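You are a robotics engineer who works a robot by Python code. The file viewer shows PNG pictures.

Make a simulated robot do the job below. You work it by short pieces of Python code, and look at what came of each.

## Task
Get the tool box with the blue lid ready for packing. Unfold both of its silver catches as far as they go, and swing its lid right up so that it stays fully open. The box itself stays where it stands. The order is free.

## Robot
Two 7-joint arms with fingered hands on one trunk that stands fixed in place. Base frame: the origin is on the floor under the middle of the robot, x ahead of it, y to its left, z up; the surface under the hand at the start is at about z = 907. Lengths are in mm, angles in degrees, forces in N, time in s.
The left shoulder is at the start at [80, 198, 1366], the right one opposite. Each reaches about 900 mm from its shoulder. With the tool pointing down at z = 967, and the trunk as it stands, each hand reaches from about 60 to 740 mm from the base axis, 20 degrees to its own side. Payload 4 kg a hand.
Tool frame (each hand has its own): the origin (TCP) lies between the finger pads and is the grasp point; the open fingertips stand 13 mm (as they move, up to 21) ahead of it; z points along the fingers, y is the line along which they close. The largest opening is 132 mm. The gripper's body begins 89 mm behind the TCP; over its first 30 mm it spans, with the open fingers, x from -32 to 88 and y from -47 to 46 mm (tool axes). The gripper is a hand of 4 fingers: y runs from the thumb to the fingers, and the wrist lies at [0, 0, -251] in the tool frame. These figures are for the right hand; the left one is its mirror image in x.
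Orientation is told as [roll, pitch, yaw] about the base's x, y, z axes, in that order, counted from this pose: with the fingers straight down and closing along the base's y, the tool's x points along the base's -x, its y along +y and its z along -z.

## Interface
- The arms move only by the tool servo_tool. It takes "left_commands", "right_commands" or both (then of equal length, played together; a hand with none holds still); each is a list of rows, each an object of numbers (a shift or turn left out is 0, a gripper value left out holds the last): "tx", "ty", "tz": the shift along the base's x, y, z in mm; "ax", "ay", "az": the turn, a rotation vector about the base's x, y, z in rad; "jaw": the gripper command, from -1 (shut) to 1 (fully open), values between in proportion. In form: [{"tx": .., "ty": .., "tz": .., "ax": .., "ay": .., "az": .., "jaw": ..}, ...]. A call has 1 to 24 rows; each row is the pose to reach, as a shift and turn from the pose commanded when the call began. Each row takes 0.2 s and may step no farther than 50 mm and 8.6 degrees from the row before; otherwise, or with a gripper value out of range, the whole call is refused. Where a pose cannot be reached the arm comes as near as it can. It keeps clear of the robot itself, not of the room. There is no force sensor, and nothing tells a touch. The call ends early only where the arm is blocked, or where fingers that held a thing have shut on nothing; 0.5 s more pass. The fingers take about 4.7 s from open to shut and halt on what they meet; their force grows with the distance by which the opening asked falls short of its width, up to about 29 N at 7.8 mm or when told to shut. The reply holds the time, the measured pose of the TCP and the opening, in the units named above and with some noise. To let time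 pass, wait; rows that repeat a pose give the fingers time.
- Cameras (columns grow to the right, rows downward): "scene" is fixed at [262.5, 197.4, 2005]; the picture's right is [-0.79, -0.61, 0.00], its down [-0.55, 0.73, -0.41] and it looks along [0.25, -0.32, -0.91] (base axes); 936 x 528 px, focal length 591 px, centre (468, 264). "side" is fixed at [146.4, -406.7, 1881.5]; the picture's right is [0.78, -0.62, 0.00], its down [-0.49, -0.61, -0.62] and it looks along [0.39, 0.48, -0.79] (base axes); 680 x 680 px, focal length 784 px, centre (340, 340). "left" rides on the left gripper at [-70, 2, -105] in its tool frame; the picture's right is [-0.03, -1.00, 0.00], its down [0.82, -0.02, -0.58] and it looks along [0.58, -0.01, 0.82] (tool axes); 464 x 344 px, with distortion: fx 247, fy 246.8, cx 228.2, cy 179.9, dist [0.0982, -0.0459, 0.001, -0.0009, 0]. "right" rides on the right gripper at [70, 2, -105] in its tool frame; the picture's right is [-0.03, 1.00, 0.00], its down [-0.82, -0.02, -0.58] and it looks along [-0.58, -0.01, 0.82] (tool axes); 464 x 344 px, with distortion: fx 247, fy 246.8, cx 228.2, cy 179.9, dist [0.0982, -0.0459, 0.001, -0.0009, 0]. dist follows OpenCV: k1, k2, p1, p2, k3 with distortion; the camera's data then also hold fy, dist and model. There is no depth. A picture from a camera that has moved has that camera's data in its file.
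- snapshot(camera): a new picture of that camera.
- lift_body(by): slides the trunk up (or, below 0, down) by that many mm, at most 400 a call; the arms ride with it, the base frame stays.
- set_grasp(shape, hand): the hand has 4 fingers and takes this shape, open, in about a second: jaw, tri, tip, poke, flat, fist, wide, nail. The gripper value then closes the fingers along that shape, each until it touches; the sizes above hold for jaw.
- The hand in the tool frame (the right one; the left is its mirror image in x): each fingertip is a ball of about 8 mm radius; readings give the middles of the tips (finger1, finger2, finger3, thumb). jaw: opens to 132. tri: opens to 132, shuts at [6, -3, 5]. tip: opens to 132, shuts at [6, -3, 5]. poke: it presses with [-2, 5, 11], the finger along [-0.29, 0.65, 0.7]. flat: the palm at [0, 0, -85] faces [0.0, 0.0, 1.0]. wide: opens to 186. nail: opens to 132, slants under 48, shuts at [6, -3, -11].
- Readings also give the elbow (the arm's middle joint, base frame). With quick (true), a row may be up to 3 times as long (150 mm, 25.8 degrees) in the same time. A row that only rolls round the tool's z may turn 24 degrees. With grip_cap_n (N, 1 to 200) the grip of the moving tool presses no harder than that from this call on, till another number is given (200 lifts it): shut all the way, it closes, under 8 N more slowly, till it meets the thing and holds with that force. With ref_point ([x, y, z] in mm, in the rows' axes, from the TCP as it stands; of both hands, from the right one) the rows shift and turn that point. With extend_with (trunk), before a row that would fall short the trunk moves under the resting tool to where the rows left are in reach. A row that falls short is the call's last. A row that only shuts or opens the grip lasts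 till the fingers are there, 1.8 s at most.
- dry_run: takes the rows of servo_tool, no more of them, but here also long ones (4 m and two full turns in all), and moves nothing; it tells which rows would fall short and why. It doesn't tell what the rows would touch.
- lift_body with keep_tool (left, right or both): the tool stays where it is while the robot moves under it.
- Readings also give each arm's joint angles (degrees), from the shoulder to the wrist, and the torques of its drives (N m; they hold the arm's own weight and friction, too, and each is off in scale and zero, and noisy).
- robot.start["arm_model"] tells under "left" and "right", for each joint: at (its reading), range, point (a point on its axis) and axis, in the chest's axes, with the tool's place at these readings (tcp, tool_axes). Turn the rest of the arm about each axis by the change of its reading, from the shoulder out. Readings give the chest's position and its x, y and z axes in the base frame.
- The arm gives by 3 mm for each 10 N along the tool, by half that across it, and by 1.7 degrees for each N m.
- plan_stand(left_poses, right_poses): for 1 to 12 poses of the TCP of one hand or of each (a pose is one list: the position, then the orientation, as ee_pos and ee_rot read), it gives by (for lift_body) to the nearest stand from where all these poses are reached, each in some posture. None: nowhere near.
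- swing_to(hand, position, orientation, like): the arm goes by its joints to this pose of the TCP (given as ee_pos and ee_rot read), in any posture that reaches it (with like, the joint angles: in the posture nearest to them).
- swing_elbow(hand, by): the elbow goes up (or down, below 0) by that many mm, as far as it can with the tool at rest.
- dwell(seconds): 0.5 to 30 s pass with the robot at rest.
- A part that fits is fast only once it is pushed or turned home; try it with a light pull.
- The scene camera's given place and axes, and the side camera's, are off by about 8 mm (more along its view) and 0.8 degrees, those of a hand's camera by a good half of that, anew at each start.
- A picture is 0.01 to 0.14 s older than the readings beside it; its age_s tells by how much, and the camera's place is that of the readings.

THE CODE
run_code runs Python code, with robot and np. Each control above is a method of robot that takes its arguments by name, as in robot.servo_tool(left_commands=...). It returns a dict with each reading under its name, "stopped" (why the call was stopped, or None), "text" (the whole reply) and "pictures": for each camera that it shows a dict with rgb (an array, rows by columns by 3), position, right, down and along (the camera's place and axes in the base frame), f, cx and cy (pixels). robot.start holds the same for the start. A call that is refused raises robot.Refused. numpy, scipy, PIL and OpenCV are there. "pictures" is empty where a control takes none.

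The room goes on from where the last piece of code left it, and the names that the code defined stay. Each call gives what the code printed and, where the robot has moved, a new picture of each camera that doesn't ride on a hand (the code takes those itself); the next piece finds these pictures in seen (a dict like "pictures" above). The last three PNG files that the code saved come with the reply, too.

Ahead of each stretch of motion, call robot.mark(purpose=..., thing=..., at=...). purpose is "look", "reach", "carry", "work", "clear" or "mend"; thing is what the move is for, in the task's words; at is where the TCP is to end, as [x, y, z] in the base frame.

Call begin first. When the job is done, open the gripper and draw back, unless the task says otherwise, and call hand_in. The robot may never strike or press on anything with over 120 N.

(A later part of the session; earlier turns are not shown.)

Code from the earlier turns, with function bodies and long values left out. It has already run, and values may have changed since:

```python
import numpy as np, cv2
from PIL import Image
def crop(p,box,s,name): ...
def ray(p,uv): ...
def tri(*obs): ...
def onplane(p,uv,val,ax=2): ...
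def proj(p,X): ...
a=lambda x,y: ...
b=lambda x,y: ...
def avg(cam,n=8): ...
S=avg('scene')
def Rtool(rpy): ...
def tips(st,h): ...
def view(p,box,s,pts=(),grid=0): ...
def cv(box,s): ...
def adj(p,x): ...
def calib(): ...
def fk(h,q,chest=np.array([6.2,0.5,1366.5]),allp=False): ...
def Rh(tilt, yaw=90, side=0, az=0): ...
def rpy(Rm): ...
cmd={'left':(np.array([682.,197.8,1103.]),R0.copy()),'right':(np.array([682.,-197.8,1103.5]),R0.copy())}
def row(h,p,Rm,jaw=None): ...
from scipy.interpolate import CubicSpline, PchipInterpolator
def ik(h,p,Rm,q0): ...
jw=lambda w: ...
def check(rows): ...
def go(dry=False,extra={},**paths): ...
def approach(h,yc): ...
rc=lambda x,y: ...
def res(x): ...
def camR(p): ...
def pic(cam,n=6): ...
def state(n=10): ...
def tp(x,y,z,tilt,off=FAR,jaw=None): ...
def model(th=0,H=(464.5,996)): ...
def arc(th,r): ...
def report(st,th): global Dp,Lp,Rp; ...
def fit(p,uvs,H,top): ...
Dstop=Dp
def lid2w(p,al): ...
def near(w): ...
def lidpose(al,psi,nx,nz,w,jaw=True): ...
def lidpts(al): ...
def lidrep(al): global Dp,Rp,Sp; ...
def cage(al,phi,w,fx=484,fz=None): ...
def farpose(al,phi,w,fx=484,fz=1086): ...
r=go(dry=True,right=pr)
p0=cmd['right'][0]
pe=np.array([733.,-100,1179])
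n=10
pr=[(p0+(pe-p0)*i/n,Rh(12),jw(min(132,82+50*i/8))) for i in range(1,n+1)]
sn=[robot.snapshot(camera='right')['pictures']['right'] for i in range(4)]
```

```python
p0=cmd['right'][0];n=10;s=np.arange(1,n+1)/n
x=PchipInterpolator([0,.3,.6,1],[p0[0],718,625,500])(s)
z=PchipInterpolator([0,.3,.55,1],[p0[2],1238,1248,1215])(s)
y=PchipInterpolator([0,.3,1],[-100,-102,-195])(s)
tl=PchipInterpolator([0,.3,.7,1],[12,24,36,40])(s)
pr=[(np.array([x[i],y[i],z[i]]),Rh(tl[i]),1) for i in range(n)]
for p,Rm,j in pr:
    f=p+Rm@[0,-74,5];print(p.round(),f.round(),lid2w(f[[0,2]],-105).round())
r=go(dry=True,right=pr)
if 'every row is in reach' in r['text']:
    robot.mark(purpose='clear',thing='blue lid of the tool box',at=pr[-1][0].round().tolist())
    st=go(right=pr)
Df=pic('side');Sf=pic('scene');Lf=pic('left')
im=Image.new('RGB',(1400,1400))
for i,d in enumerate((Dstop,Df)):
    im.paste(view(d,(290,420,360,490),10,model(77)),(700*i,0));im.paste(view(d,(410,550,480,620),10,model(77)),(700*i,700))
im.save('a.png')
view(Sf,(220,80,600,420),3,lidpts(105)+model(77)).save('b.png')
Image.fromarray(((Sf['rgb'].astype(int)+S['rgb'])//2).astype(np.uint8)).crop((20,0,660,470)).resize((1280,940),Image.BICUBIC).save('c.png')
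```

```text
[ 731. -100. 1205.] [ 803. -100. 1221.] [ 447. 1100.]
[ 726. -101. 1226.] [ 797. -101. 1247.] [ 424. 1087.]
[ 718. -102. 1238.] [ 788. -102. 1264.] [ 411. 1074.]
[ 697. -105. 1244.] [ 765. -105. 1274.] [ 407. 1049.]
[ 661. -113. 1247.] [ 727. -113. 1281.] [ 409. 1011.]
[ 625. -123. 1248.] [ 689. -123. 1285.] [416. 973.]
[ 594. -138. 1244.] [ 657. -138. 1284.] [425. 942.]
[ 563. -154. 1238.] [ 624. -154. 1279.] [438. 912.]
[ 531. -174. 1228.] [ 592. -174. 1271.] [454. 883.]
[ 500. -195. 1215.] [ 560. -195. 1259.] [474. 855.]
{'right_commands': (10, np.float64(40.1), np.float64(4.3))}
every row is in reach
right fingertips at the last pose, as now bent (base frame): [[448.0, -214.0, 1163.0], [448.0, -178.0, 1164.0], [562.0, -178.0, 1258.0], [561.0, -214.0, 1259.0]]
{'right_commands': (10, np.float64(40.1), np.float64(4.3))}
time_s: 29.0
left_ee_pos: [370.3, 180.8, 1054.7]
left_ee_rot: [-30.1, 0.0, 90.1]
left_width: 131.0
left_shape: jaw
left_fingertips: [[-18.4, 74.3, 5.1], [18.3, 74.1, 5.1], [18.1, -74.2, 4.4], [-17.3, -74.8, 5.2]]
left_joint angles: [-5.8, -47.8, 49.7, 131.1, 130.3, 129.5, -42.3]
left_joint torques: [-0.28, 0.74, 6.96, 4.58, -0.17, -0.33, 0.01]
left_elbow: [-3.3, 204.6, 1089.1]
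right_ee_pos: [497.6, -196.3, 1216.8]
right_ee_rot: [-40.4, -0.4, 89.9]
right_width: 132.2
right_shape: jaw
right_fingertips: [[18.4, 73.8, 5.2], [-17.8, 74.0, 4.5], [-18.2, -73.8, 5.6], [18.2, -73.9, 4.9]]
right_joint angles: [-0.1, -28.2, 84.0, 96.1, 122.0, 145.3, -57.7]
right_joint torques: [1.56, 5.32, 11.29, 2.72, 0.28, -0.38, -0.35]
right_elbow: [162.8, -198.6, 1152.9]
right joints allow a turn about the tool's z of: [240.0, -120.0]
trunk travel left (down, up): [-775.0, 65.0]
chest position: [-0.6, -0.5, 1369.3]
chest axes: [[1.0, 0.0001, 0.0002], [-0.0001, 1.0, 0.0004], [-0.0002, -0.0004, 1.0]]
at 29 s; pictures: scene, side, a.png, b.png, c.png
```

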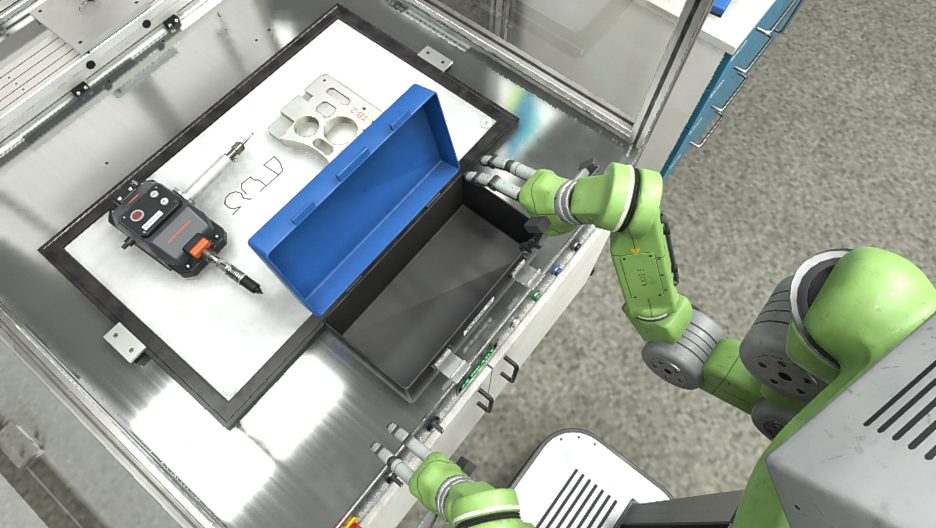

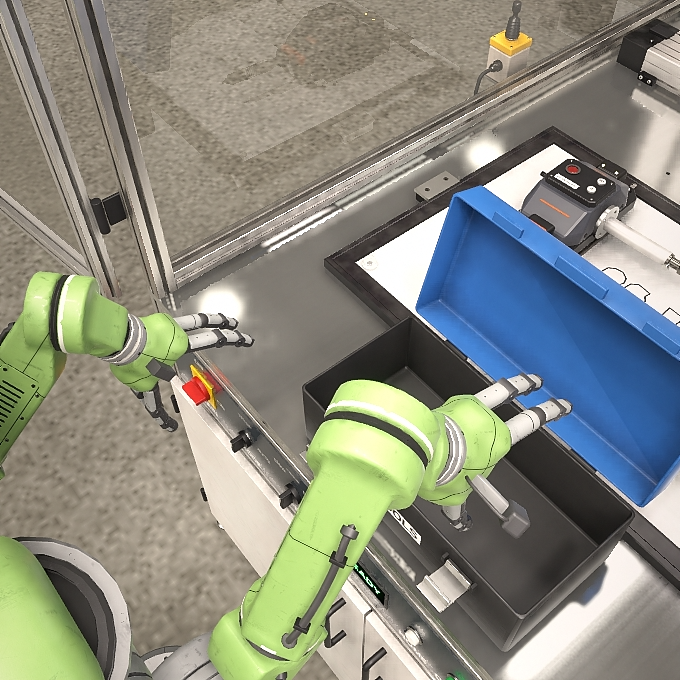

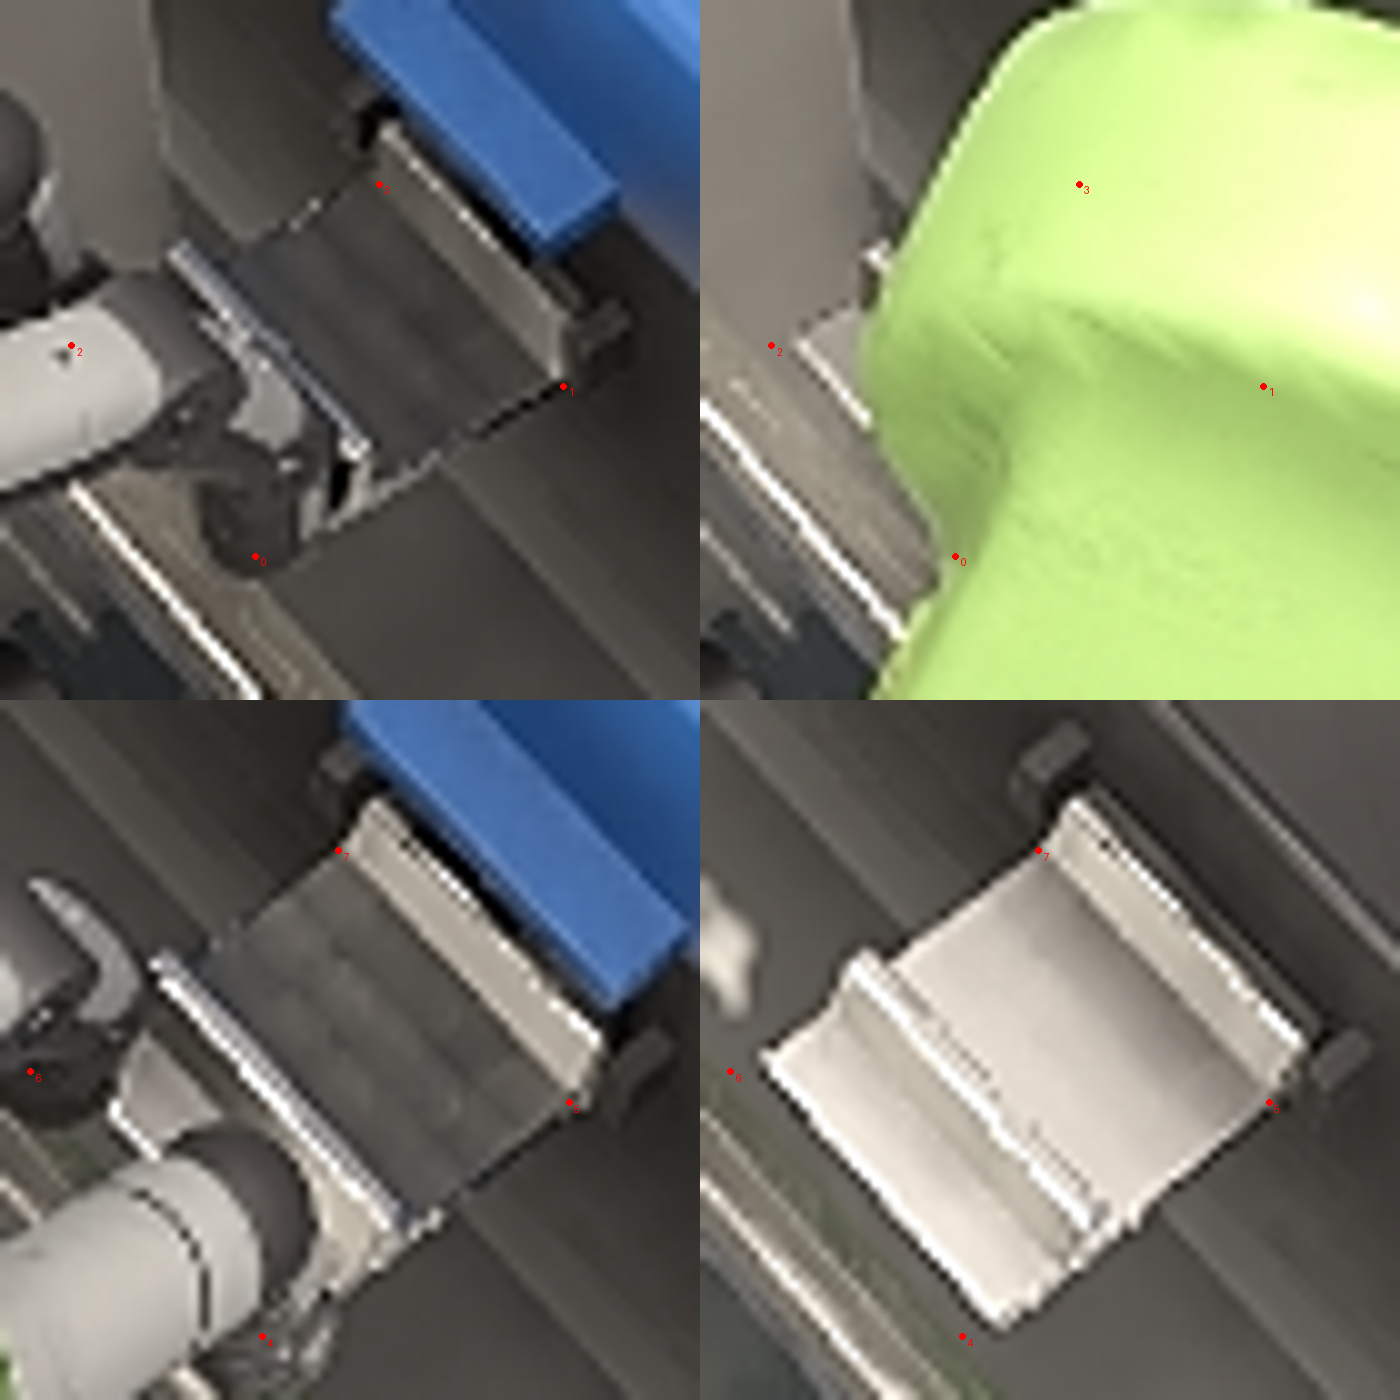

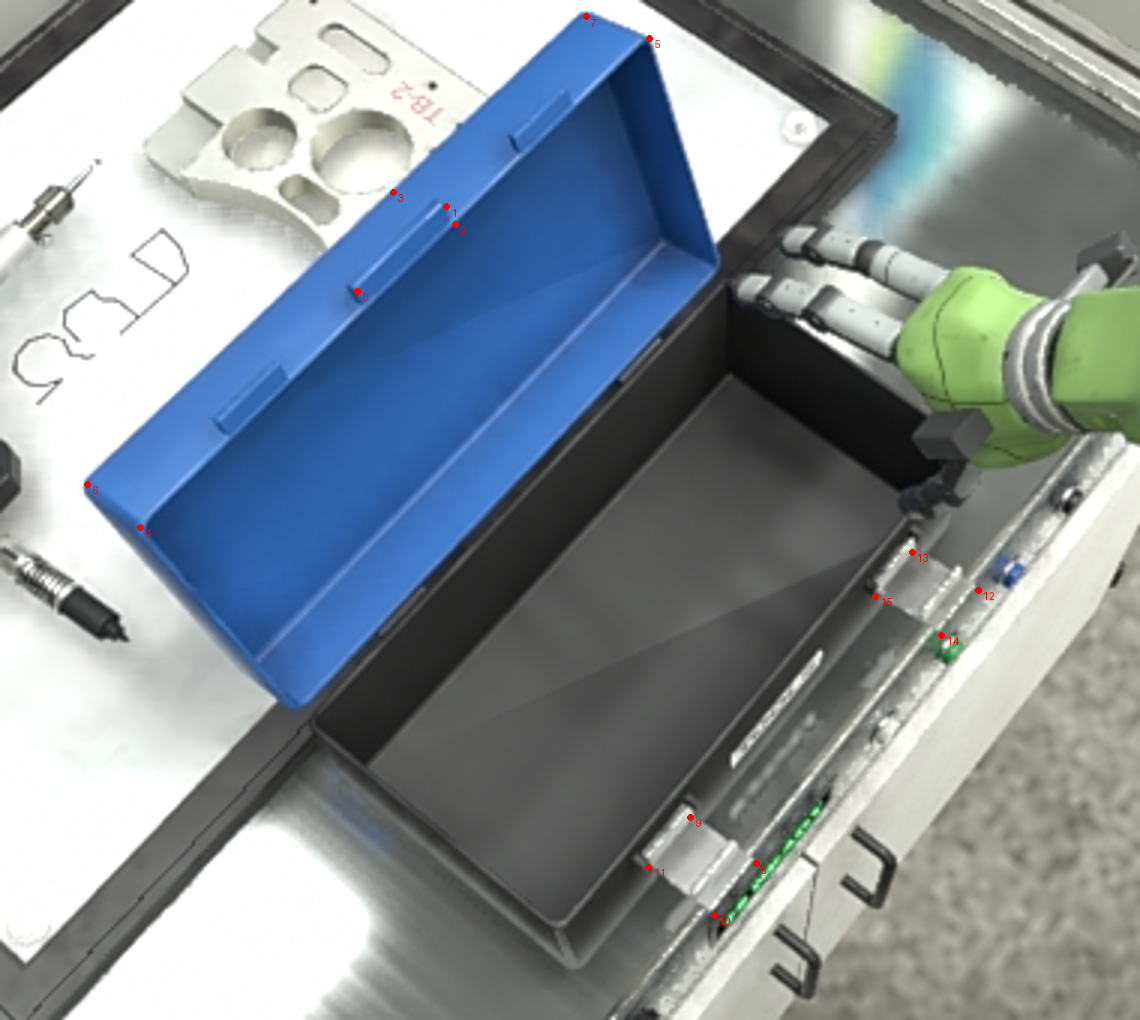

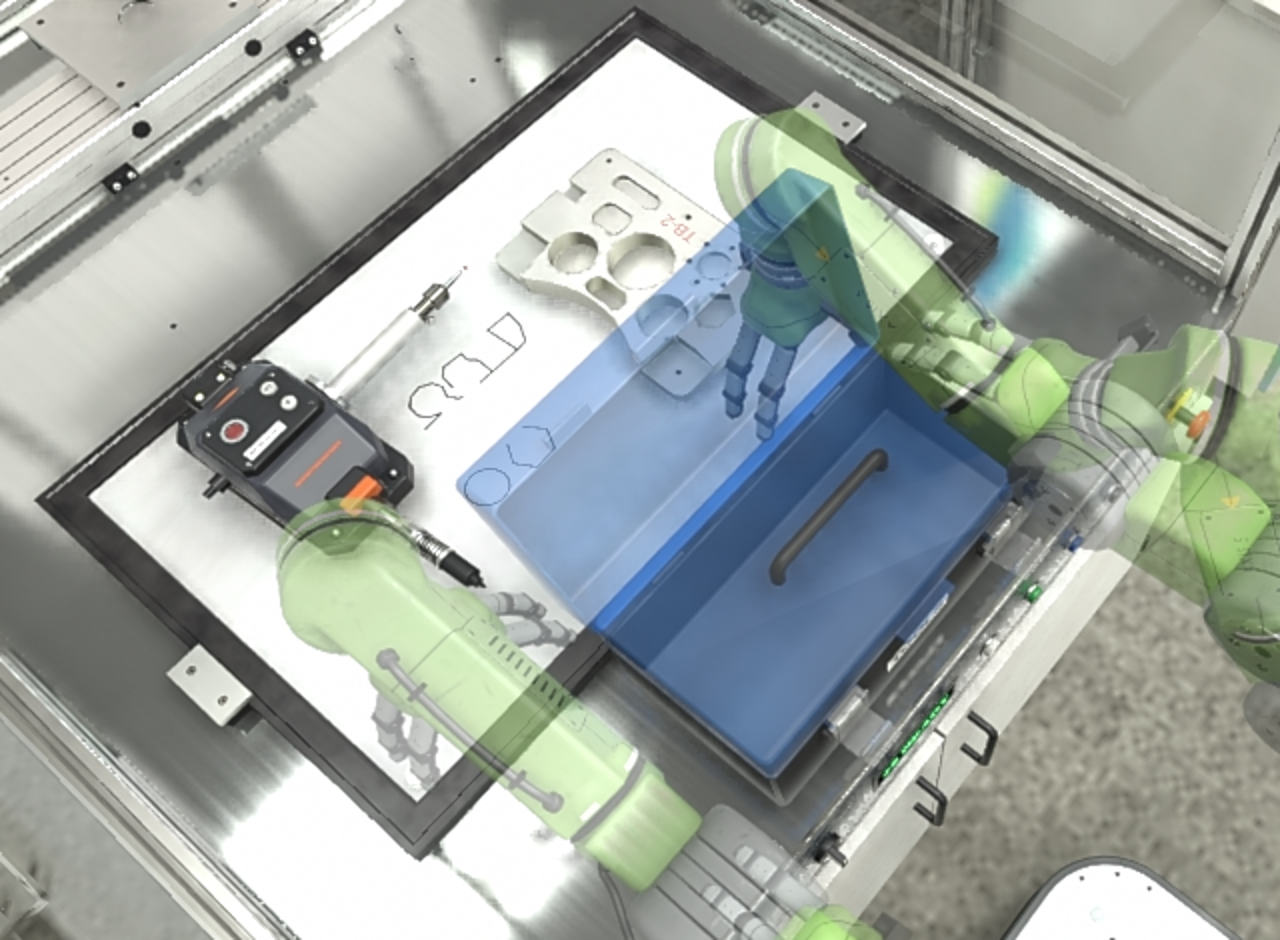

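Request:
hand_in()

```text
Handed in.
```

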